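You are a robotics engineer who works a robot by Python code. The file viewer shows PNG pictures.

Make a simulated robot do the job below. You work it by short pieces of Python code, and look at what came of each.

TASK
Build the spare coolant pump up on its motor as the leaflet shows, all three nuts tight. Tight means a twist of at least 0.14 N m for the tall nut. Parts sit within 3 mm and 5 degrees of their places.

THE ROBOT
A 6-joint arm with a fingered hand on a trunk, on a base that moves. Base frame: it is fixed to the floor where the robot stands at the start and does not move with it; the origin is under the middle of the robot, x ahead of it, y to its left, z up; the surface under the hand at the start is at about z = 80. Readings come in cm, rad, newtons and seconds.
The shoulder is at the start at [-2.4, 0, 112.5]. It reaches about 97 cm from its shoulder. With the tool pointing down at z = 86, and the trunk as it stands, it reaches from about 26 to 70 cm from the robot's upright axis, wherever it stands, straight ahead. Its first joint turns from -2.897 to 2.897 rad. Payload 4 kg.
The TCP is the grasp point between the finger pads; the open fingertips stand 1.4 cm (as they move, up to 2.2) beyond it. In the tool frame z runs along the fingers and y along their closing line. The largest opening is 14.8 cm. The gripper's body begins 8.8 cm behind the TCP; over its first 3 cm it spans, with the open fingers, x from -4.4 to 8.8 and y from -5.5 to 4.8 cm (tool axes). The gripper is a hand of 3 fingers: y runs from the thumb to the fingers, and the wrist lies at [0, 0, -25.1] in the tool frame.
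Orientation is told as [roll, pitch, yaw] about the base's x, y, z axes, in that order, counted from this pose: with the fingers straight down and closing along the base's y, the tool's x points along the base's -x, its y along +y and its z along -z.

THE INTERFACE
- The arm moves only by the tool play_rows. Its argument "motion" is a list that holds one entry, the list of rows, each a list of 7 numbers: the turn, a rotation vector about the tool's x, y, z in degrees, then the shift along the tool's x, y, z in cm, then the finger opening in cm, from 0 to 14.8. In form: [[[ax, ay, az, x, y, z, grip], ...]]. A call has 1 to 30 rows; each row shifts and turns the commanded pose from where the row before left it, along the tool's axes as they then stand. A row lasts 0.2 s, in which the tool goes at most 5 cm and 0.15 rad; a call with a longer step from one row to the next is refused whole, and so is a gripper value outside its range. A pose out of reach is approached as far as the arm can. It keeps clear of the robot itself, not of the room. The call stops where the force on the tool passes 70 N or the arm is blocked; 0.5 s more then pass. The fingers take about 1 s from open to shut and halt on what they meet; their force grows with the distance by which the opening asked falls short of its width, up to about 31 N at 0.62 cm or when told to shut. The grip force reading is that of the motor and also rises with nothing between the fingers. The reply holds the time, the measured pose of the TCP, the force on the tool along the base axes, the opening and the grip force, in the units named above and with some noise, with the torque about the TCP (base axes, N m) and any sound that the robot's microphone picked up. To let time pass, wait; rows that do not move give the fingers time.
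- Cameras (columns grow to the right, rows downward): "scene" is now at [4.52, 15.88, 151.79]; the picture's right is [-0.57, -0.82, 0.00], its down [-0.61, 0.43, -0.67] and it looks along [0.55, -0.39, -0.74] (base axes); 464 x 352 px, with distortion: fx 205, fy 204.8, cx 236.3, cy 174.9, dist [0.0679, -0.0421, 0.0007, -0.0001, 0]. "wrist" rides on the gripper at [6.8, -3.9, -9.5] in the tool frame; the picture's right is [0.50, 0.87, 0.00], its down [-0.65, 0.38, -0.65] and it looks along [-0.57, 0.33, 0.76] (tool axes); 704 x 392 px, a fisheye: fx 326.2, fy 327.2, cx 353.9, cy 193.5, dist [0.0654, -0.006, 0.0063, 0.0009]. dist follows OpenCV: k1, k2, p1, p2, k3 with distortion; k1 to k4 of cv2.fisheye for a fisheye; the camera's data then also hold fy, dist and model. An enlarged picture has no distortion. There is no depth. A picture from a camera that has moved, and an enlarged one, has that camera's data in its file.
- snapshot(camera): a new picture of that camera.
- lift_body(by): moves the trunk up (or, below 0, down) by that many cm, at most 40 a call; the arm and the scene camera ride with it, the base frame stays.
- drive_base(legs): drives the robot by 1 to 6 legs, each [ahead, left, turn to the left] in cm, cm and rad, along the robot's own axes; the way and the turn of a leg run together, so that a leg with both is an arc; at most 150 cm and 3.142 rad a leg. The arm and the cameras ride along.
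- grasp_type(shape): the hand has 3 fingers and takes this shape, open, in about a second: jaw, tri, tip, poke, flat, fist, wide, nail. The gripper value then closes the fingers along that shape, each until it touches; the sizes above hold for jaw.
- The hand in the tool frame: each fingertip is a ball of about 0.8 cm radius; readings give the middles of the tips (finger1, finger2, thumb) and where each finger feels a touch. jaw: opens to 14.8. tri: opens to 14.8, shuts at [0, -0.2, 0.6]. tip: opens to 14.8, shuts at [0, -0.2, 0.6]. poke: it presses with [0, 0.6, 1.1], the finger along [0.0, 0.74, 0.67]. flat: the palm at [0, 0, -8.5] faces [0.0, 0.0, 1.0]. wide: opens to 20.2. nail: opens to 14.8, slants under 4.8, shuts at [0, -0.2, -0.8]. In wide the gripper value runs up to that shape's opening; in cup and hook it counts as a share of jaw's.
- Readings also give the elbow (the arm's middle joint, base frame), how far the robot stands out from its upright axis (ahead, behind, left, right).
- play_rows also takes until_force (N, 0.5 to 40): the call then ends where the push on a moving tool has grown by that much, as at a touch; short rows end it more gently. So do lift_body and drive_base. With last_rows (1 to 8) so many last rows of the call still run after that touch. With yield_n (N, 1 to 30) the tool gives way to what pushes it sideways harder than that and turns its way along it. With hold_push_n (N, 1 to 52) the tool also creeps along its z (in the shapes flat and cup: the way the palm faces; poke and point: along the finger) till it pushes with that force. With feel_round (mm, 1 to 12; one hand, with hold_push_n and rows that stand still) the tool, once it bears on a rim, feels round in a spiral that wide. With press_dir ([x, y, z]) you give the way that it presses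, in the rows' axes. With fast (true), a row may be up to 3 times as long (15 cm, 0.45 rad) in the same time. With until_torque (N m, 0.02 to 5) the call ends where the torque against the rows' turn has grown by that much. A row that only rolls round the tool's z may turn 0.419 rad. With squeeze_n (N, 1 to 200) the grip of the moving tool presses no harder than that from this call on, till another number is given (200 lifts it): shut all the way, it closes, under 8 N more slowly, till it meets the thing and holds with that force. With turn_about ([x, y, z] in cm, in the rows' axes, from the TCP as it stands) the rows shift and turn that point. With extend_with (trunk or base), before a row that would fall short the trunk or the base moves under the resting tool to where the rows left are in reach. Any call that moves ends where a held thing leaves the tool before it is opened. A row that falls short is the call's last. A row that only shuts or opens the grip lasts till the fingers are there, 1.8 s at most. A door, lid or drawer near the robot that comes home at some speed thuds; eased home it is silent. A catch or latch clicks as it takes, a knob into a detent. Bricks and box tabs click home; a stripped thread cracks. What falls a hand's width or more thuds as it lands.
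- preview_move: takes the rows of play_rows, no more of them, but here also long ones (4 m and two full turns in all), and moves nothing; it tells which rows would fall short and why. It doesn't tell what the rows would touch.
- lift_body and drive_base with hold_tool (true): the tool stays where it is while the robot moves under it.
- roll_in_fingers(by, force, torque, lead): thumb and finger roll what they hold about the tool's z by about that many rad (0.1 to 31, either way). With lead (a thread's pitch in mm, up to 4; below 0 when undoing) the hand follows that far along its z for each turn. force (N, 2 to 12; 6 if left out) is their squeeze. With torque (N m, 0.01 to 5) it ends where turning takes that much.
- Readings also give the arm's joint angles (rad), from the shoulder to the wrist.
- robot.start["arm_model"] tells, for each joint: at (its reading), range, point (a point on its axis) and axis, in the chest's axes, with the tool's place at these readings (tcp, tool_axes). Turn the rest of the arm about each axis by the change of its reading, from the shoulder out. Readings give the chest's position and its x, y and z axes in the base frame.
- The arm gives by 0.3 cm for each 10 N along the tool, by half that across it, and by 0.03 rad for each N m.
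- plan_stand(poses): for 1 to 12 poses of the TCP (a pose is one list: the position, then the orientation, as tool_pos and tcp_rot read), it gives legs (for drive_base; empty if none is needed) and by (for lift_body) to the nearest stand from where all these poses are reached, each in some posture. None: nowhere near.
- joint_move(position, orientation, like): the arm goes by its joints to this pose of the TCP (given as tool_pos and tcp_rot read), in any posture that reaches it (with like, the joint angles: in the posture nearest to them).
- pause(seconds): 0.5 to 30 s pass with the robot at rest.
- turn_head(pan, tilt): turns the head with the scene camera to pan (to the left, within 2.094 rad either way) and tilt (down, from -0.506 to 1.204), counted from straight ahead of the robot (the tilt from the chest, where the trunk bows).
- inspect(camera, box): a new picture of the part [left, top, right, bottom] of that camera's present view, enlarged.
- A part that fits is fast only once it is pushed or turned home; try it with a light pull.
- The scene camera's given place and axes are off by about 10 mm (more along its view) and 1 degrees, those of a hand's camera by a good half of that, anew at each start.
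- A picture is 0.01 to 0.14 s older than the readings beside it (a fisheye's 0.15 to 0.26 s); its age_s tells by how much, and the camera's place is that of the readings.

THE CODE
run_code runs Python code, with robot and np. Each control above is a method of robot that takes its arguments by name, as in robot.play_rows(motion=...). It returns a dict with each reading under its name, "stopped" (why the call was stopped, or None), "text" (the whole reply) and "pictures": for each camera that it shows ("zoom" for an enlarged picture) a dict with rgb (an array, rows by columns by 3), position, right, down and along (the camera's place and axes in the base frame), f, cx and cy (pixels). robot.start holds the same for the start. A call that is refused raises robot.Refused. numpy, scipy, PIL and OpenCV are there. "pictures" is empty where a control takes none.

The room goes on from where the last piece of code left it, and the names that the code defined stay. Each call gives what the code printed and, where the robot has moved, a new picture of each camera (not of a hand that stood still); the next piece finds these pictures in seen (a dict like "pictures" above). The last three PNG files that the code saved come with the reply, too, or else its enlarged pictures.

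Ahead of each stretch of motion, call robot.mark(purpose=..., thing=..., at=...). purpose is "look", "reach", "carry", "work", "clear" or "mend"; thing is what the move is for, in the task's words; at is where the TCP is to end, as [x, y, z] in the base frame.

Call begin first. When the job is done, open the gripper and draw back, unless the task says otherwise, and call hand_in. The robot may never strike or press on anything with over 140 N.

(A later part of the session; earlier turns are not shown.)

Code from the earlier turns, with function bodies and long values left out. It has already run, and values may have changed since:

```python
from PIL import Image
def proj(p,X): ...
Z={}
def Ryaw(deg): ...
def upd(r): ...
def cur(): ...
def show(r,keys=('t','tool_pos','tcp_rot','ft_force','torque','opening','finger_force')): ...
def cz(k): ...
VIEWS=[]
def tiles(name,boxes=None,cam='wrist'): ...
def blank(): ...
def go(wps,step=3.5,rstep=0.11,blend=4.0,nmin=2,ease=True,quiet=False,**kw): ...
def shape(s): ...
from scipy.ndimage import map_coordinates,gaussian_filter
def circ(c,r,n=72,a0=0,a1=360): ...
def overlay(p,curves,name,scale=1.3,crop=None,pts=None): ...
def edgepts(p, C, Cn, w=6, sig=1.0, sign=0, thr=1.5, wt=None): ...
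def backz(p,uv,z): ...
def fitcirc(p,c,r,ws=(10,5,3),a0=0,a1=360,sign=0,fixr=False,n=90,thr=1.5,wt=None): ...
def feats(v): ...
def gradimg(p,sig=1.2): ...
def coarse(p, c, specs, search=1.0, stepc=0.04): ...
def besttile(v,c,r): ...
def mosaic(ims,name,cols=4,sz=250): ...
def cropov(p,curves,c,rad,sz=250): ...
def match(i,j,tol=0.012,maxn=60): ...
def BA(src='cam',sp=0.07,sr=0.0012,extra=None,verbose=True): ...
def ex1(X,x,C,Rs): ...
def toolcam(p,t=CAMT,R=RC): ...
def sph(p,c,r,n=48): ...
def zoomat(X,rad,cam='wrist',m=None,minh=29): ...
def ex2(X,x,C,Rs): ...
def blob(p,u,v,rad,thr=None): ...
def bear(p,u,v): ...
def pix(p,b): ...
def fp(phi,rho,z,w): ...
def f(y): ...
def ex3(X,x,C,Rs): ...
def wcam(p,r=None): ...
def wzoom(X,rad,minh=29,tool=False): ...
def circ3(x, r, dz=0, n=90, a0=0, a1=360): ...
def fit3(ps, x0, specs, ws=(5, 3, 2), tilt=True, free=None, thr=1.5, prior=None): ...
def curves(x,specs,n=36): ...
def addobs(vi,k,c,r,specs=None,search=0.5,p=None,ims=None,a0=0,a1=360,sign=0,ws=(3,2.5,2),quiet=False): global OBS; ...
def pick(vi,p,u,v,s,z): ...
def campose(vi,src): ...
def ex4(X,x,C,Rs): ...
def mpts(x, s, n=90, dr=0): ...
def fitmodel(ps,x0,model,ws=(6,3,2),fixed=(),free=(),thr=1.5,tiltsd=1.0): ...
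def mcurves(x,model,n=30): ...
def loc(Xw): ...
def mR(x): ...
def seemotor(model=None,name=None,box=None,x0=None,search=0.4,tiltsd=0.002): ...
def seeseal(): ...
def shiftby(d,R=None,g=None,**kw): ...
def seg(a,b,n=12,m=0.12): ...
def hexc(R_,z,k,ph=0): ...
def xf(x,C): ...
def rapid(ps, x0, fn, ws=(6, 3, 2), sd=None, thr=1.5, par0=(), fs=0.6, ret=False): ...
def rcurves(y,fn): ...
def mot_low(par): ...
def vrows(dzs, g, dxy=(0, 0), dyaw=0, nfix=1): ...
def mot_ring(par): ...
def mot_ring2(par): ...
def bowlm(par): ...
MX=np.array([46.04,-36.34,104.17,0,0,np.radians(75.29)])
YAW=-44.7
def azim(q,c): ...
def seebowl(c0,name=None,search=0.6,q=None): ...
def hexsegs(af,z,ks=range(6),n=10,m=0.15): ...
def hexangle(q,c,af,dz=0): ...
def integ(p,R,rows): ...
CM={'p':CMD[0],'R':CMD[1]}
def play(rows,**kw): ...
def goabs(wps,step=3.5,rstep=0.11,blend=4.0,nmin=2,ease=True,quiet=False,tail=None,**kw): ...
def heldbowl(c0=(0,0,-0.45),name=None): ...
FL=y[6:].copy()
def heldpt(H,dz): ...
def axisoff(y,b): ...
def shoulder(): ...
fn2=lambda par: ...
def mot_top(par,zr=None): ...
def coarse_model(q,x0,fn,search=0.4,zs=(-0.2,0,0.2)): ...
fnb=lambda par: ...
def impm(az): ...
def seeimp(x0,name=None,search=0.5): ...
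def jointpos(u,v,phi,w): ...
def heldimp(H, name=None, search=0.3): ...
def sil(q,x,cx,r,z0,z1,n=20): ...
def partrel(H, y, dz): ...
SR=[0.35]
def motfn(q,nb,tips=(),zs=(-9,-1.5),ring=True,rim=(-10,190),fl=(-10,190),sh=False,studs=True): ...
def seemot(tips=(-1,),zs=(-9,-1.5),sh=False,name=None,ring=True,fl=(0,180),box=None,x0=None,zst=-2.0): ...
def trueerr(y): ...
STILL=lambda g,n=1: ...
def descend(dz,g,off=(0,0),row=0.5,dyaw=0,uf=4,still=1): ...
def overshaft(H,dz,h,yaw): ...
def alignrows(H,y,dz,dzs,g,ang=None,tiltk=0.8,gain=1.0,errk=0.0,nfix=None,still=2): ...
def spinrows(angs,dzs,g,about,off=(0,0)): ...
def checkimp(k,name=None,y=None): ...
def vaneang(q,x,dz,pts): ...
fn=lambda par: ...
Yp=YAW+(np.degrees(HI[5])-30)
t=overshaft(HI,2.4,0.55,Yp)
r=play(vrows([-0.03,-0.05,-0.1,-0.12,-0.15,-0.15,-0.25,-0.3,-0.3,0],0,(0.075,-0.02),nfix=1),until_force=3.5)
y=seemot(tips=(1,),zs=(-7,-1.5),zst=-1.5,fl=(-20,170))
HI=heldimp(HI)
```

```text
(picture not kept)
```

```python
r=play(vrows([-0.08]*2+[-0.12]*5+[-0.2]*6+[0],0,(0.05,-0.1),dyaw=-1.5,nfix=2),until_force=5);show(r);print(r.get('touch'))
y=seemot(tips=(0,),zs=(-7,-1.5),zst=-3,fl=(-20,170));HI=heldimp(HI,'a.png');print(partrel(HI,y,2.4));trueerr(y)
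```

```text
t=162.0; tool_pos=[46.01, -36.33, 103.63]; tcp_rot=[-0.015, -0.007, -1.13]; ft_force=[0.3, 1.3, -0.9]; torque=[0.01, -0.01, 0.01]; opening=1.82; finger_force=10.6 | stopped: None
[[0.91, 0.37, 0.45], [-0.82, 0.65, 0.46], [-0.12, -0.89, 0.46]]
motor [ 46.123 -36.309 104.095] [ 0.009  0.061 75.584] 221 0.98 [0.005 0.003 0.006]
held imp [-0.042  0.087  0.16 ] [-1.259  0.41   8.617] 178 0.92 [0.044 0.047 0.529]
(array([0.   , 0.017]), np.float64(-3.0261137712474238), array([-0.17 ,  0.419]), np.float64(-1.053638904848043))
true-cmd [-0.142  0.154 -0.026] read-cmd [-0.059  0.184 -0.101]
at 162 s; pictures: scene, wrist, a.png
```

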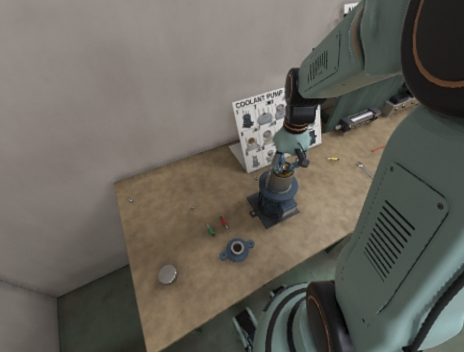

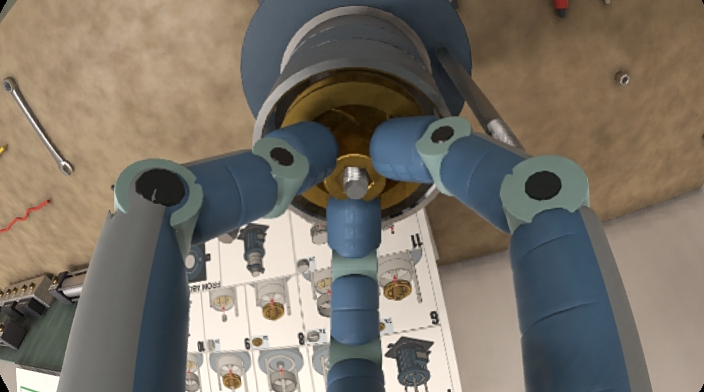

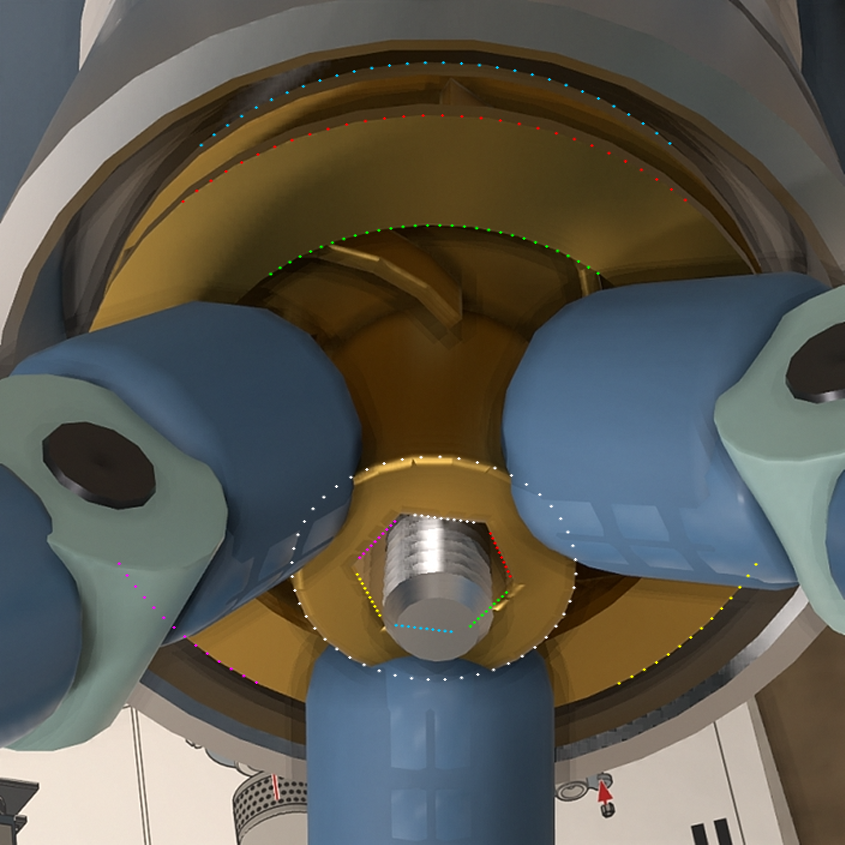

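```python
robot.mark(purpose='clear',thing='third impeller',at=[*MX[:2],108])
r=play([[0,0,0,0,0,0,2.5]]*2);show(r);print(r.get('touch'))
y=seemot(tips=(0,),zs=(-7,-1.5),zst=-3,fl=(-20,170));checkimp(3,'a.png',y)
```

```text
t=163.2; tool_pos=[45.98, -36.38, 103.72]; tcp_rot=[-0.015, -0.007, -1.13]; ft_force=[-0.2, 0.0, -0.2]; torque=[-0.01, -0.01, 0.0]; opening=2.54; finger_force=0.0 | stopped: None
None
motor [ 46.091 -36.345 104.259] [ 0.024  0.027 75.521] 217 0.97 [0.004 0.003 0.005]
hub top -1.547282818826988 expected -1.6000000000000014 0.95
at 163 s; pictures: scene, wrist, a.png
```

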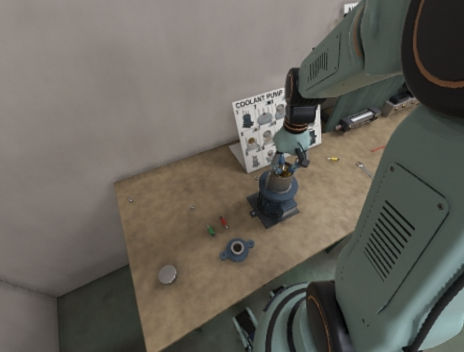

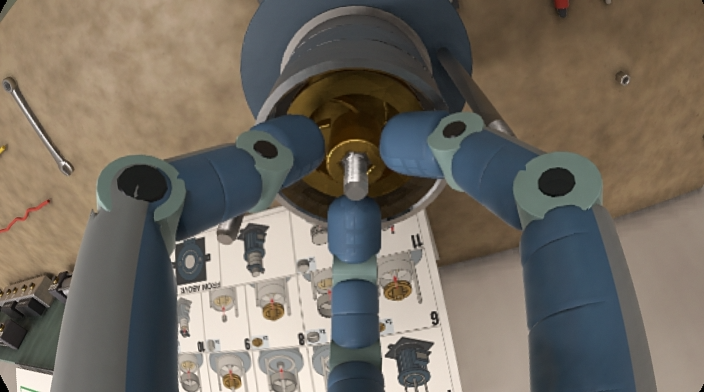

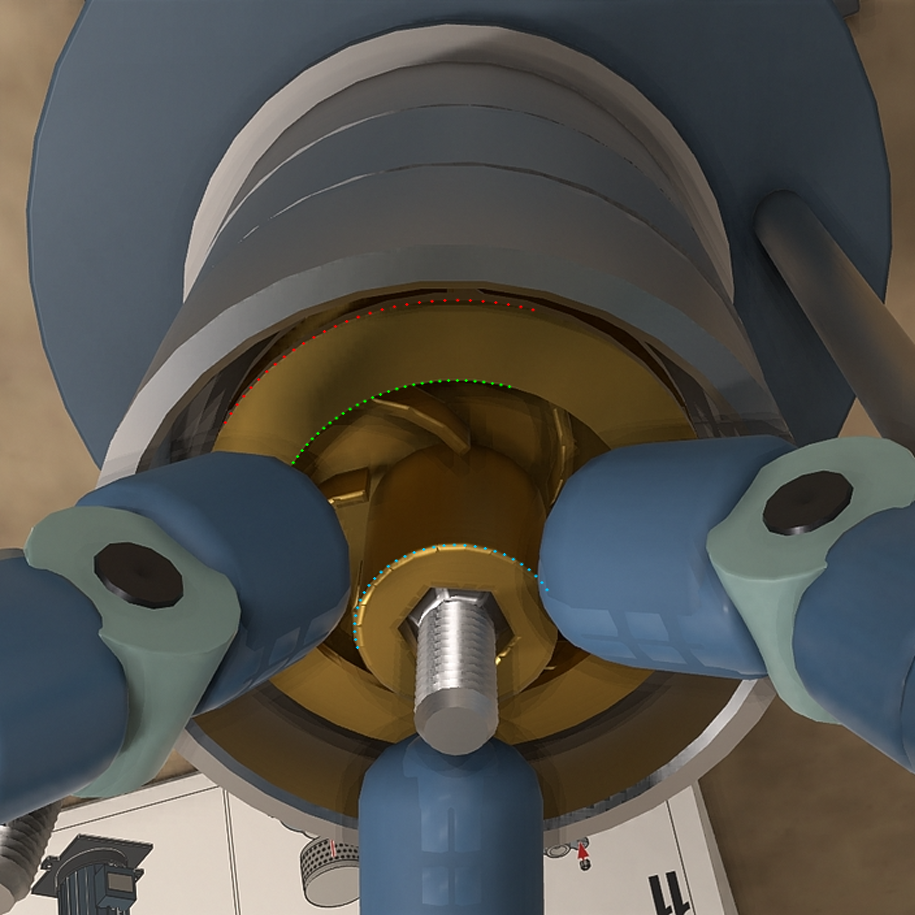

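```python
q=wzoom(MX[:3]-[0,0,0.8],1.2);Z['thread']=q;Z['thread_y']=y
TN=np.array([59.08,-41.07,81.2]);YT=-106.3;U=np.array([0.967,-0.254,0])
p=CM['p']
wps=[([*p[:2],108.5],Ryaw(-66),2.5),([*(TN+2.2*U)[:2],108],Ryaw(YT),2.5),([*(TN+2.0*U)[:2],90],None,2.5),([*(TN+0.8*U)[:2],86.0],None,2.5),([*TN[:2],83.6],None,2.5)]
robot.mark(purpose='reach',thing='tall nut',at=[*TN[:2],81.5])
r=goabs(wps,blend=2,step=3,tail=STILL(2.5))
def nutm(h,az): 
    def fn(par):
        cs=hexsegs(1.3,0,n=10,m=0.18)+[circ([0,0,0],0.42,36)]
        return cs
    return fn
def seenut(x0,h,name=None,search=0.5):
    x0=np.array(x0[:6],float);q=wzoom(x0[:3]-[0,0,h/2],1.5);fn=nutm(h,0)
    y,info=rapid(q,coarse_model(q,x0,fn,search,zs=(0,)),fn,sd=[5,5,0.1,.003,.003,.2],ws=(10,6,4,3));print('nut',y[:3],np.degrees(y[3:6]),info['n'],info['inl'])
    if name: overlay(q,rcurves(y,fn),name,1.1)
    return y
yn=seenut(np.r_[TN,0,0,np.radians(13.7)],1.2,'a.png');print(yn[:3]-cur()[0],cur()[0]-CM['p'])
```

```text
t=167.4; tool_pos=[58.96, -41.05, 83.52]; tcp_rot=[0.005, 0.003, -1.859]; ft_force=[-0.9, -0.3, 0.7]; torque=[0.0, -0.01, -0.02]; opening=2.51; finger_force=0.0 | stopped: None
nut [ 59.149 -41.097  81.178] [ 0.014  0.289 13.41 ] 61 0.69
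[ 0.189 -0.047 -2.342] [-0.12  0.02 -0.08]
at 167 s; pictures: scene, wrist, a.png
```

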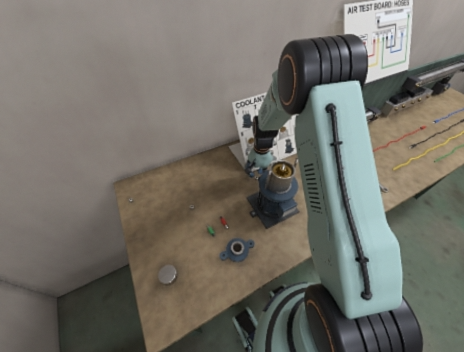

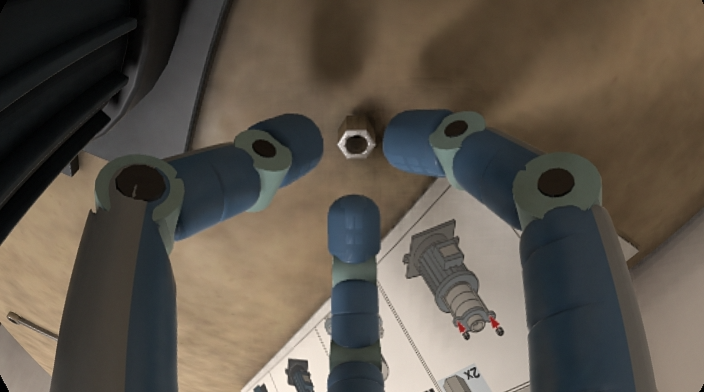

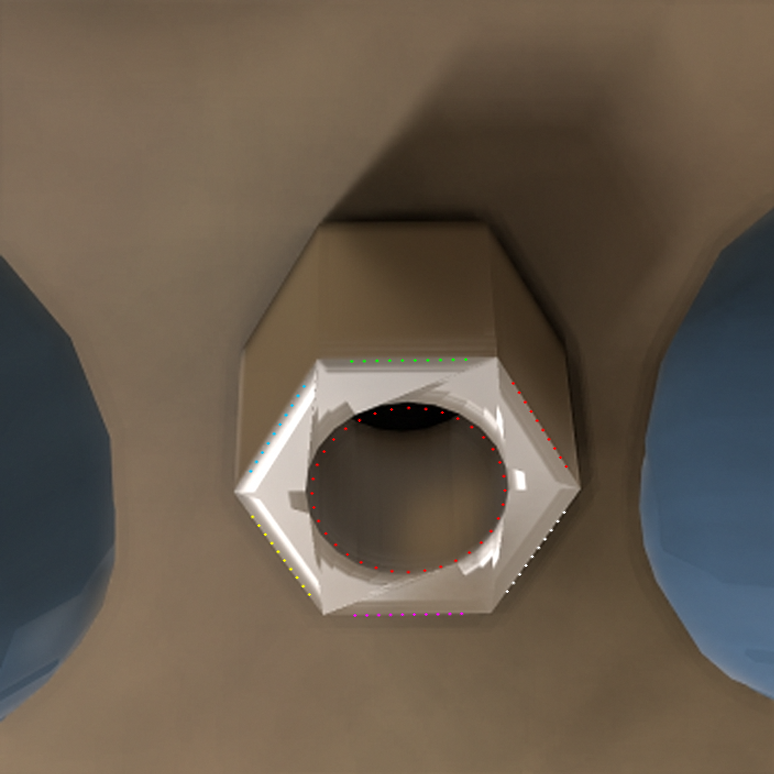

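```python
r=play(vrows([-0.3,-0.5,-0.5,-0.3],2.5,(0.12,-0.04),nfix=2))
r=play(vrows([-0.1]*7,2.5),until_force=2);show(r);print(r.get('touch'))
yn=seenut(yn,1.2,'a.png',search=0.3);print(yn[:3]-cur()[0])
```

```text
t=170.5; tool_pos=[59.15, -41.02, 81.56]; tcp_rot=[0.006, 0.003, -1.859]; ft_force=[-0.2, -0.1, -0.4]; torque=[0.01, 0.01, -0.01]; opening=2.51; finger_force=0.1 | stopped: stopped in row 7: the force on the tool changed by as much as was asked; the commanded pose now lies on the row's line, as far along as the tool got
[[1.66, 0.83, 1.51], None, None]
nut [ 59.064 -41.057  81.292] [-0.043  0.013 13.326] 53 0.98
[-0.086 -0.037 -0.268]
at 171 s; pictures: scene, wrist, a.png
```

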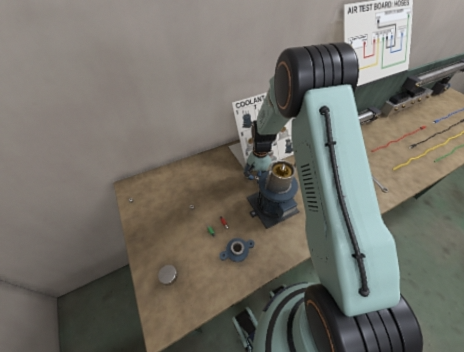

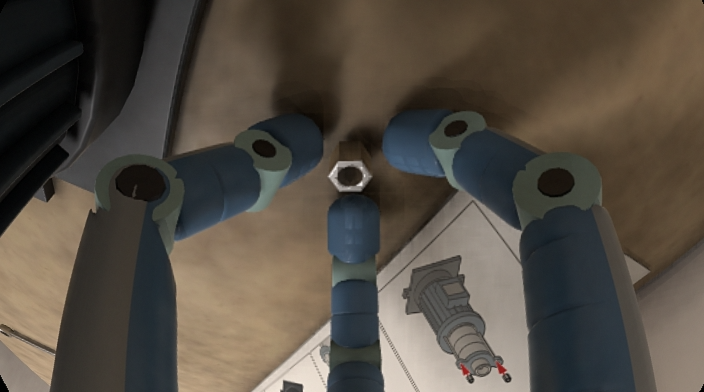

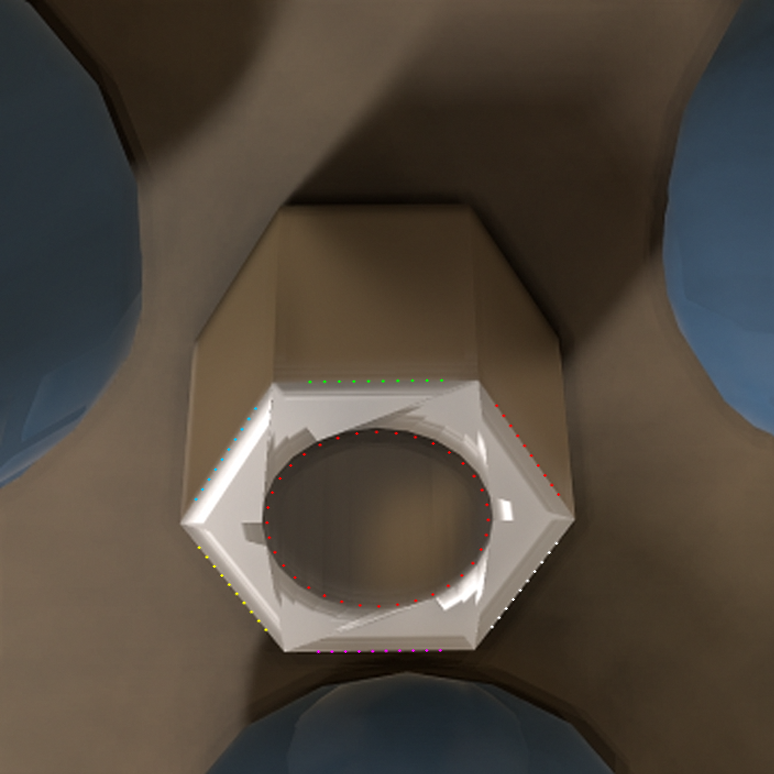

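```python
r=play([[0,0,0,0,0,0,0]]*3,squeeze_n=5);show(r);print(r.get('touch'),r['fingertips'])
robot.mark(purpose='carry',thing='tall nut',at=[*MX[:2],106.2])
r=play(vrows([0.4,0.8,0.8,0.5,0],0));show(r);print(r.get('touch'),r['fingertips'])
def heldnut(H,h,name=None,search=0.3,zs=(-.3,-.15,0,.15,.3)):
    H=np.array(H[:6],float);q=wzoom(H[:3]+[0,0,h/2],1.3,tool=True);Rn=0.65/np.cos(np.pi/6)
    a=np.degrees(H[5]);k0=int(np.floor(((-30-a)%360)/60))
    fn=lambda par:hexsegs(1.3,0,n=10,m=0.12)+[circ([0,0,0],0.43,48)]+hexsegs(1.3,h,ks=[k0],n=14)+[seg(hexc(Rn,0.1,k),hexc(Rn,h,k),8) for k in(k0,k0+1)]
    y,info=rapid(q,coarse_model(q,H,fn,search,zs=zs),fn,sd=[5,5,5,.1,.1,.3],ws=(16,10,6,4,3),fs=1.2);print('held nut',y[:3],np.degrees(y[3:6]),info['n'],info['inl'],np.degrees(info['se'][3:6]))
    if name: overlay(q,rcurves(y,fn),name,1.2)
    return y
HN=heldnut([0,0,0.27,0,0,0],1.2,'a.png')
```

```text
t=171.7; tool_pos=[59.14, -41.02, 81.54]; tcp_rot=[0.005, 0.003, -1.859]; ft_force=[-0.7, 0.0, 0.0]; torque=[0.0, -0.01, -0.01]; opening=0.98; finger_force=5.6 | stopped: None
[[0.5, 0.26, 0.67], [-0.57, 0.26, 0.53], [0.1, -0.59, 0.61]] [[0.96, 0.64, 0.51], [-1.06, 0.57, 0.59], [0.05, -1.24, 0.5]]
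t=172.8; tool_pos=[59.16, -41.08, 83.78]; tcp_rot=[0.006, 0.001, -1.859]; ft_force=[0.1, -0.2, 0.6]; torque=[0.02, 0.01, -0.01]; opening=1.0; finger_force=4.6 | stopped: None
[[0.46, 0.35, 0.63], [-0.63, 0.32, 0.64], [-0.05, -0.59, 0.61]] [[0.96, 0.64, 0.51], [-1.06, 0.57, 0.59], [0.05, -1.21, 0.58]]
held nut [-0.03   0.006  0.179] [ 0.356 -1.023  0.521] 92 1.0 [0.35  0.242 0.496]
at 173 s; pictures: scene, wrist, a.png
```

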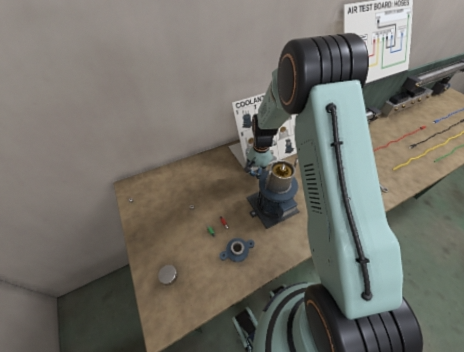

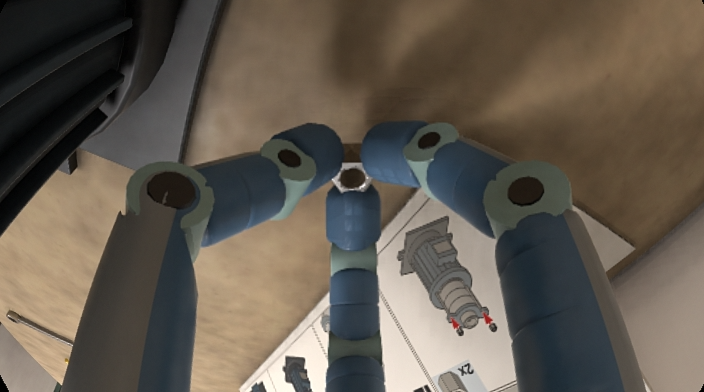

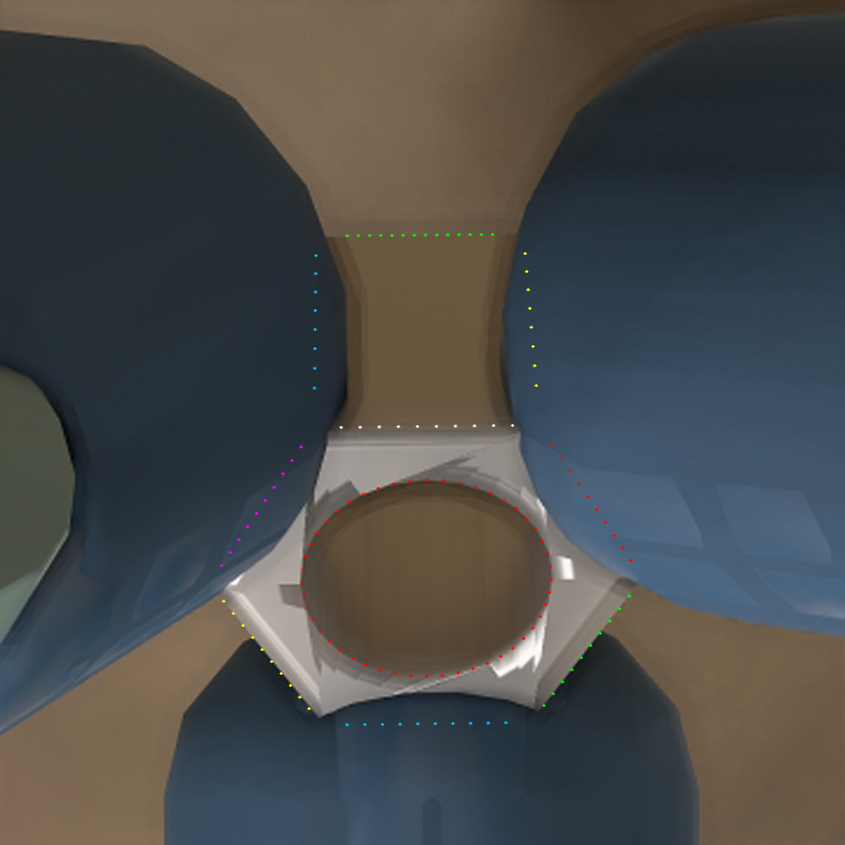

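```python
t=overshaft(HN,1.2,0.6,YAW)
r=goabs([([*(TN+0.8*U)[:2],86.5],None,0),([*(TN+1.6*U)[:2],91],None,0),([*(TN+1.2*U)[:2],108.5],None,0),([*t[:2],108.5],Ryaw(YAW),0),([*t[:2],t[2]+0.6],None,0)],blend=2.5,step=3,tail=[[0,0,0,0,0,0.3,0]]*2+STILL(0,2))
y=seemot(tips=(-1,0),zs=(-6,-1.5),name='a.png');HN=heldnut(HN,1.2,'b.png');print(partrel(HN,y,1.2));trueerr(y)
# thread pitch
q=Z['thread'];yy=Z['thread_y'];o=mR(yy).T@(q['position']-yy[:3]);a=np.arctan2(o[1],o[0]);zz=np.arange(-1.4,-0.2,0.005)
pr=np.mean([map_coordinates(q['rgb'].mean(2),proj(q,xf(yy,np.c_[0.39*np.cos(a+b)+0*zz,0.39*np.sin(a+b)+0*zz,zz]))[:,::-1].T,order=1) for b in(-.7,-.6,.6,.7)],0)
pr-=gaussian_filter(pr,20);ps_=np.arange(0.08,0.2,0.001);print('pitch',ps_[np.argmax([abs(np.sum(pr*np.exp(2j*np.pi*zz/k))) for k in ps_])])
```

```text
t=178.1; tool_pos=[46.09, -36.31, 106.07]; tcp_rot=[-0.008, 0.001, -0.78]; ft_force=[-0.1, 0.6, 0.0]; torque=[0.01, 0.0, -0.01]; opening=0.99; finger_force=4.5 | stopped: None
motor [ 46.044 -36.326 104.193] [-0.039 -0.132 75.298] 297 0.99 [0.002 0.003 0.005]
held nut [-0.091 -0.014  0.186] [-0.748  1.617  2.773] 91 0.98 [0.321 0.222 0.449]
(array([-0.08 ,  0.031]), np.float64(0.4910541118012617), array([-1.421, -1.119]), np.float64(-27.23548586102288))
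true-cmd [ 0.082 -0.021 -0.102] read-cmd [ 0.086 -0.007 -0.079]
pitch 0.12500000000000006
at 178 s; pictures: scene, wrist, a.png, b.png
```

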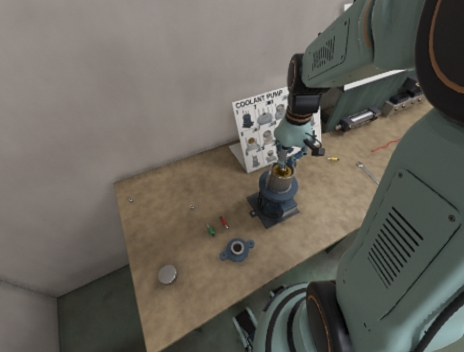

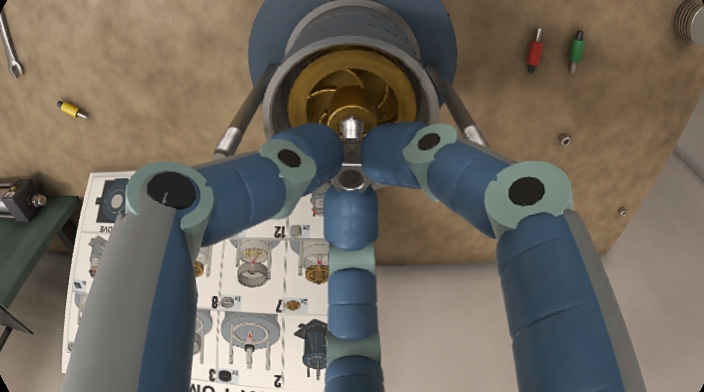

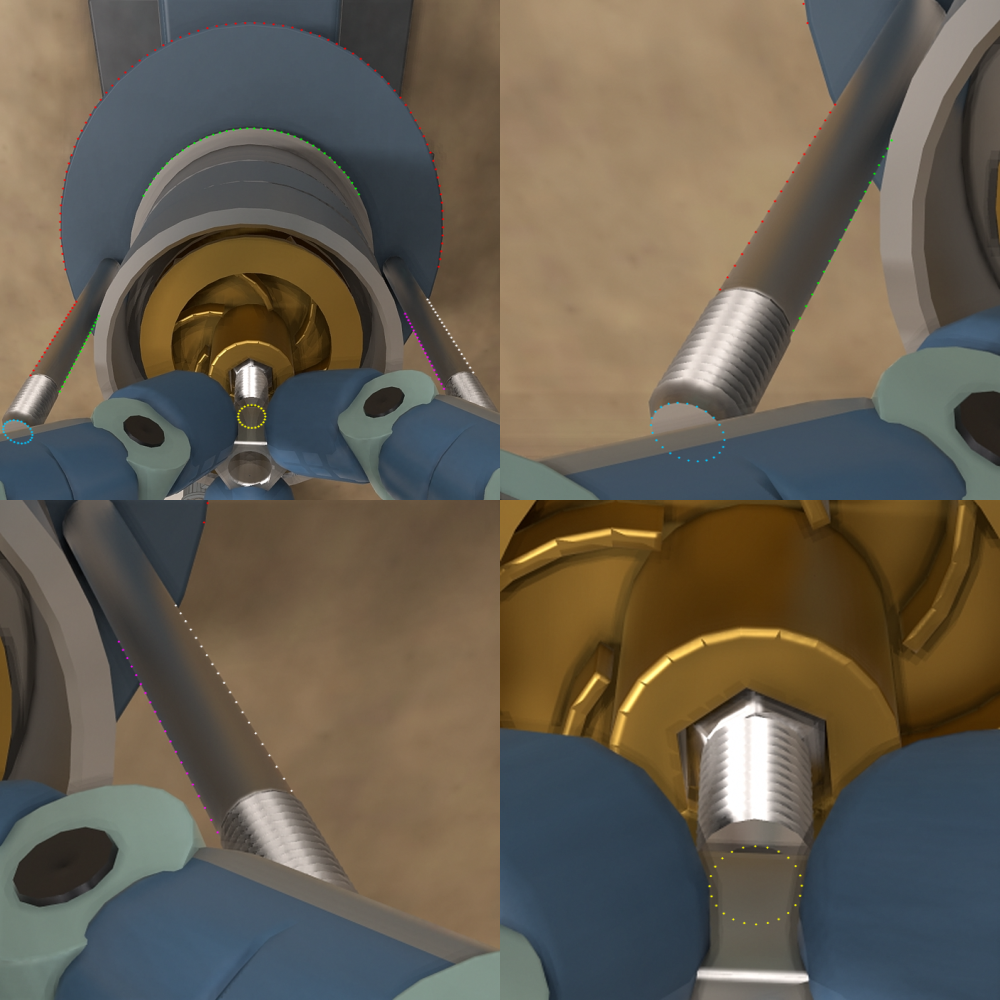

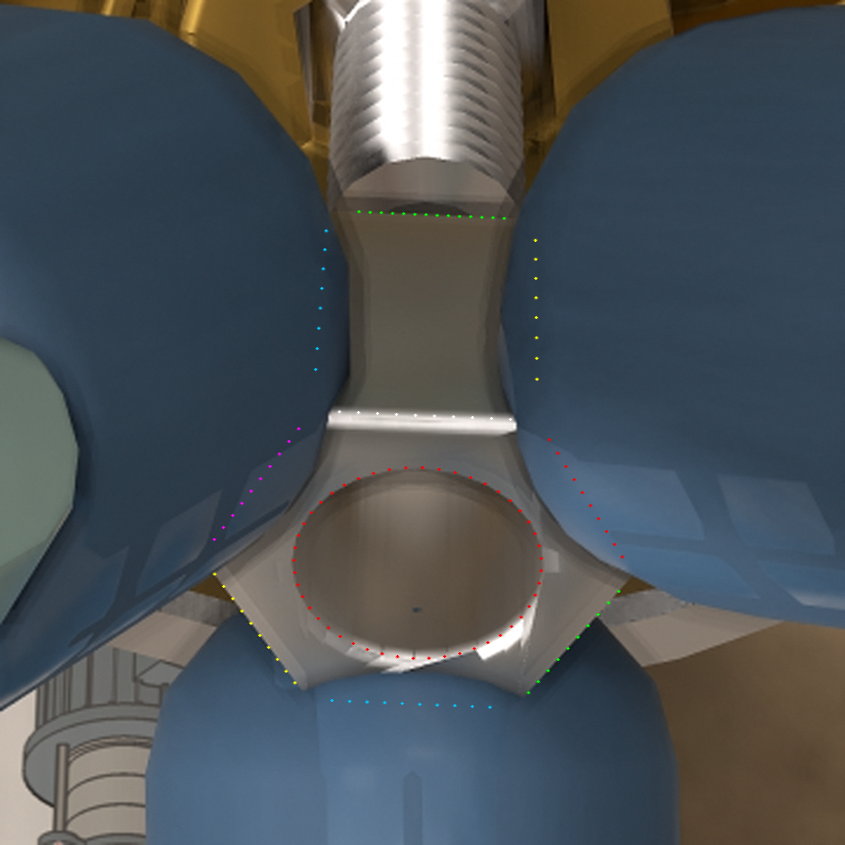

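```python
robot.mark(purpose='carry',thing='tall nut',at=[*MX[:2],105.4])
r=play(vrows([-0.1]*3+[-0.07]*10,0,(-0.05,0.03),nfix=2),until_force=2);show(r);print(r.get('touch'))
y=seemot(tips=(),zs=(-6,-1.5));HN=heldnut(HN,1.2,'b.png');print(partrel(HN,y,1.2));trueerr(y)
```

```text
t=181.1; tool_pos=[45.96, -36.26, 105.0]; tcp_rot=[-0.008, 0.001, -0.78]; ft_force=[-0.3, -0.7, -0.4]; torque=[-0.01, 0.0, 0.03]; opening=1.0; finger_force=5.5 | stopped: None
[[0.53, 0.22, 0.63], [-0.57, 0.34, 0.54], [-0.07, -0.7, 0.59]]
motor [ 46.039 -36.356 104.232] [-0.04  -0.131 75.266] 251 0.99 [0.003 0.008 0.013]
held nut [-0.044 -0.013  0.181] [-0.076  0.048  0.996] 93 0.98 [0.344 0.238 0.423]
(array([ 0.066, -0.051]), np.float64(-0.6130293058336065), array([ 0.159, -0.475]), np.float64(-29.04692671699553))
true-cmd [-0.     0.024 -0.211] read-cmd [-0.001  0.008 -0.149]
at 181 s; pictures: scene, wrist, b.png
```

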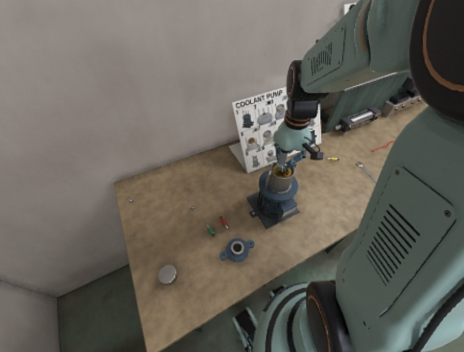

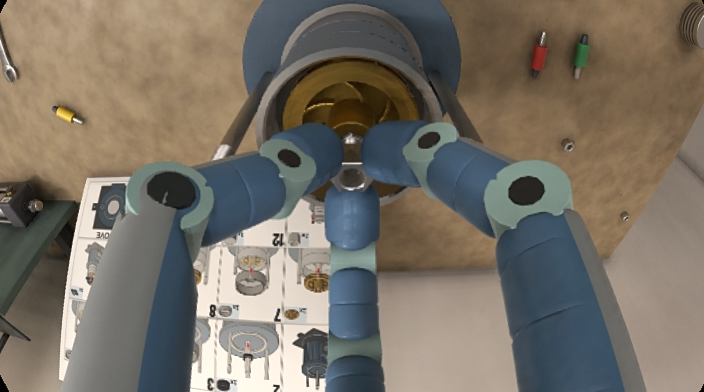

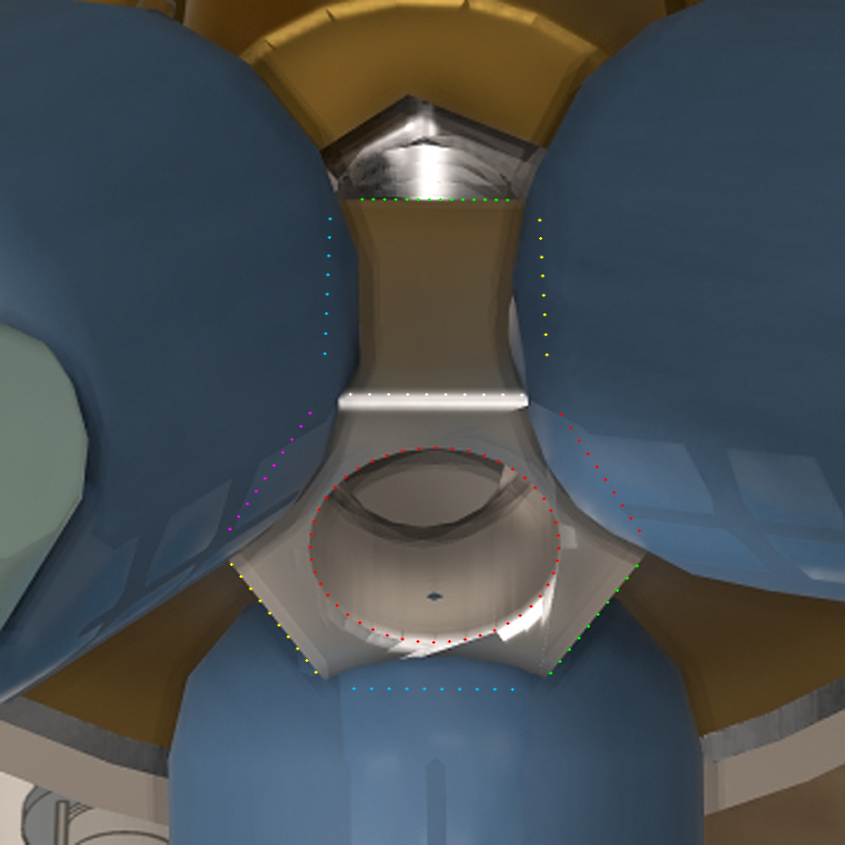

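```python
r=play(vrows([-0.06]*14,0,(0.02,-0.015),nfix=2),until_force=2.0);show(r);print(r.get('touch'))
y=seemot(tips=(),zs=(-6,-1.5));HN=heldnut(HN,1.2,'b.png');print(partrel(HN,y,1.2));trueerr(y)
```

```text
t=183.4; tool_pos=[45.97, -36.28, 104.41]; tcp_rot=[-0.008, 0.001, -0.78]; ft_force=[0.2, 0.5, -0.9]; torque=[-0.01, 0.02, -0.04]; opening=0.93; finger_force=5.2 | stopped: stopped in row 9: the force on the tool changed by as much as was asked; the commanded pose now lies on the row's line, as far along as the tool got
[[0.57, 0.36, 0.56], [-0.62, 0.33, 0.63], [-0.05, -0.75, 0.66]]
motor [ 45.981 -36.293 104.07 ] [-0.025 -0.151 75.301] 244 1.0 [0.003 0.008 0.014]
held nut [-0.094  0.024  0.304] [-2.621  4.158 -3.056] 78 0.88 [0.365 0.252 0.49 ]
(array([-0.037, -0.057]), np.float64(-1.1603511766302717), array([-4.523, -1.623]), np.float64(26.86799938632916))
true-cmd [ 0.059 -0.047  0.1  ] read-cmd [0. 0. 0.]
at 183 s; pictures: scene, wrist, b.png
```

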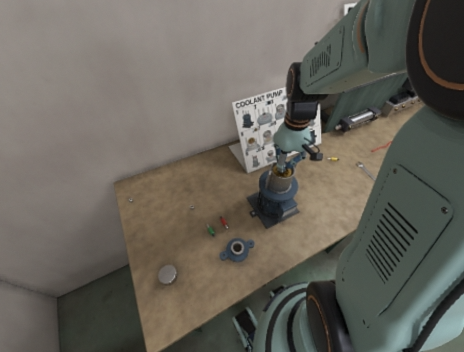

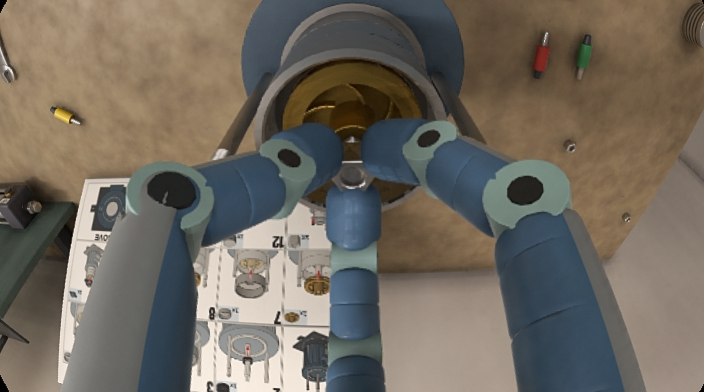

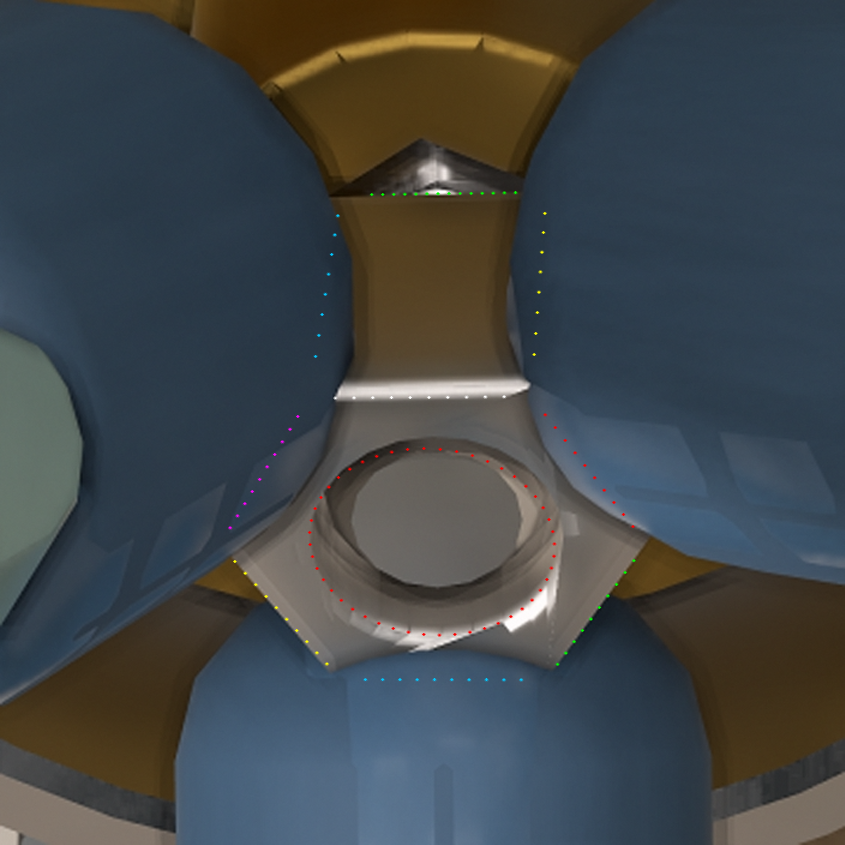

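```python
robot.mark(purpose='work',thing='tall nut',at=[*MX[:2],103.9])
r=upd(robot.roll_in_fingers(by=6.3,force=6,torque=0.18,lead=1.25));CM['p'],CM['R']=cur();print(r['text'])
q=wzoom(cur()[0]-[0,0,0.8],1.5);Image.fromarray(q['rgb']).save('a.png')
```

```text
t: 201.1
tool_pos: [46.03, -36.34, 104.44]
tcp_rot: [0.004, -0.011, 2.349]
ft_force: [0.1, -0.1, 0.0]
mean force: [-0.05, -0.2, 0.32]
torque: [0.0, -0.01, -0.01]
opening: 1.52
finger_force: 0.1
shape: tip
fingertips: [[1.37, 0.8, 0.58], [-1.39, 0.77, 0.63], [-0.04, -1.6, 0.63]]
joint angles: [0.431, 0.052, 0.0, 2.096, 0.068, 0.883, 1.646]
elbow: [24.28, -17.53, 148.6]
trunk travel left (down, up): [-27.5, 4.2]
robot x, y, heading: [17.35, -13.31, -0.249]
stands out: [44.3, 27.8, 35.7, 26.0]
chest position: [12.3, -12.05, 112.94]
chest axes: [[0.9613, -0.2416, -0.1322], [0.2437, 0.9698, 0.0], [0.1282, -0.0322, 0.9912]]
head pan, tilt: [-0.497, 0.901]
fingers rolled: 6.301
strokes: 3
at 201 s; pictures: scene, wrist, a.png
```

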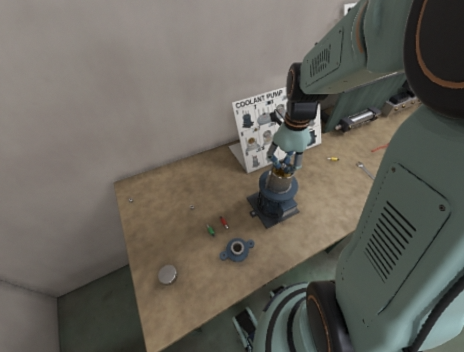

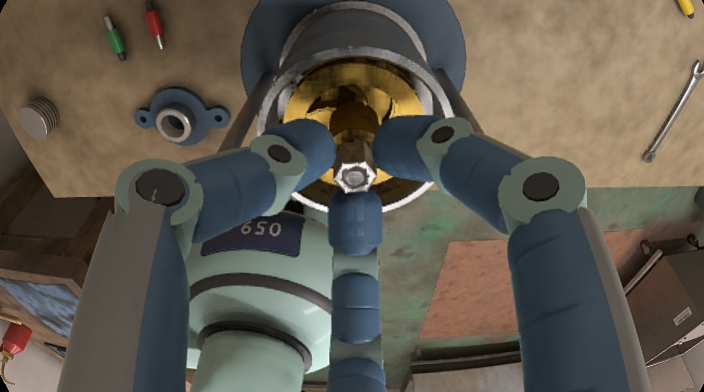

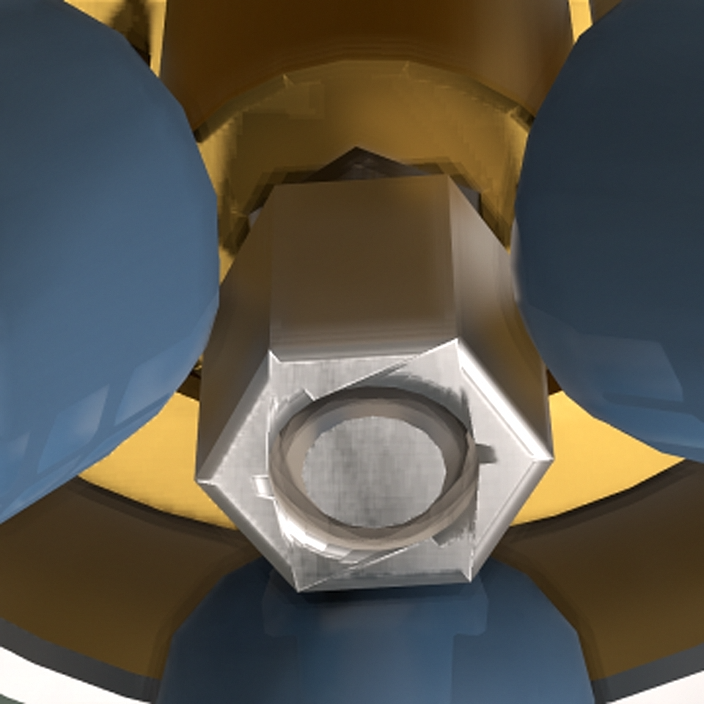

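```python
def seemot2(tips=(),zs=(-8,-3),name=None,zst=-5,x0=None,span=85,studs=(1,-1)):
    # any yaw of the hand
    x0=MX if x0 is None else x0;f=wcam(dict(VIEWS[0]['full']));o=mR(x0).T@(f['position']-x0[:3]);az=np.degrees(np.arctan2(o[1],o[0]))
    uv=proj(f,xf(x0,np.vstack([circ([0,0,FL[0]],FL[1]+.5,24,az-span,az+span),[[5.5,0,zs[1]],[-5.5,0,zs[1]]]])))
    box=[int(max(0,uv[:,0].min())),int(max(0,uv[:,1].min())),int(min(704,uv[:,0].max())),int(min(392,uv[:,1].max()))]
    q=wcam(robot.inspect(camera='wrist',box=box)['pictures']['zoom']);qs=[q]
    for s in studs:
        try: qs.append(wzoom(xf(x0,np.array([[s*5,0,zst]]))[0],2.3))
        except Exception as e: pass
    if 0 in tips: qs.append(wzoom(xf(x0,np.array([[0,0,-0.5]]))[0],1.3))
    base=[circ([0,0,FL[0]],FL[1],80,az-span,az+span),circ([0,0,-9.17],4.195,40,az-50,az+50)]+[circ([5*t,0,.54*abs(t)],.3,24) for t in tips]
    for s in studs: base+=sil(q,x0,(5*s,0),SR[0],*zs)
    fn=lambda par:base
    y,info=rapid(q,coarse_model(q,x0,fn,0.45),fn,sd=[5,5,5,.006,.006,.01],ws=(8,5,3),fs=1.0)
    y,info=rapid(qs,y,fn,sd=[5,5,5,.02,.02,.05],ws=(14,10,7,4,3,2),fs=1.0)
    print('motor',y[:3],np.degrees(y[3:6]),info['n'],info['inl'],info['se'][:3])
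    if name:
        ims=[]
        for k in qs[:4]: overlay(k,rcurves(y,fn),name,1.0);ims.append(np.array(Image.open(name)))
        mosaic(ims,name,2,450)
    return y
def nuton(y,cx,z0,h,name=None):
    c=xf(y,np.array([[cx,0,z0]]))[0];q=wzoom(c-[0,0,h/2],1.3);best=None
    gx,gy=gradimg(q,1.5)
    for dz in np.arange(-0.45,0.46,0.03):
        for a in np.arange(0,60,2.0):
            x=np.r_[c+[0,0,dz],0,0,np.radians(a)];sc=0
            for C in hexsegs(1.3,0):
                uv=proj(q,xf(x,C));t=uv[-1]-uv[0];n=np.array([t[1],-t[0]])/np.linalg.norm(t);i=np.round(uv).astype(int).clip(0,703)
                sc+=np.sqrt(np.minimum(np.linalg.norm(gx[i[:,1],i[:,0]]*n[0]+gy[i[:,1],i[:,0]]*n[1],axis=1),20)).sum()
            if best is None or sc>best[0]: best=(sc,x)
    fn=lambda par:hexsegs(1.3,0,n=10,m=0.15)
    x,info=rapid(q,best[1],fn,sd=[.012,.012,5,.003,.003,.3],ws=(8,5,3),fs=1.2)
    print('nut top',round(x[2]-y[2],3),'angle',round(np.degrees(x[5])%60,1),info['inl'])
    if name: overlay(q,rcurves(x,fn),name,1.0)
    return x
y=seemot2(tips=(0,),name='a.png');xn=nuton(y,0,0.03,1.2,'b.png')
Z['cov']=wzoom([42.3,-14.5,81.5],7.2);Image.fromarray(Z['cov']['rgb']).resize((1056,1056),Image.LANCZOS).save('c.png');Z['str']=wzoom([50.7,6.4,81.5],3.6)
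```

```text
motor [ 46.011 -36.401 104.27 ] [ 0.003  0.177 75.331] 275 0.99 [0.004 0.002 0.005]
nut top -0.015 angle 18.2 0.98
at 201 s; pictures: a.png, b.png, c.png
```

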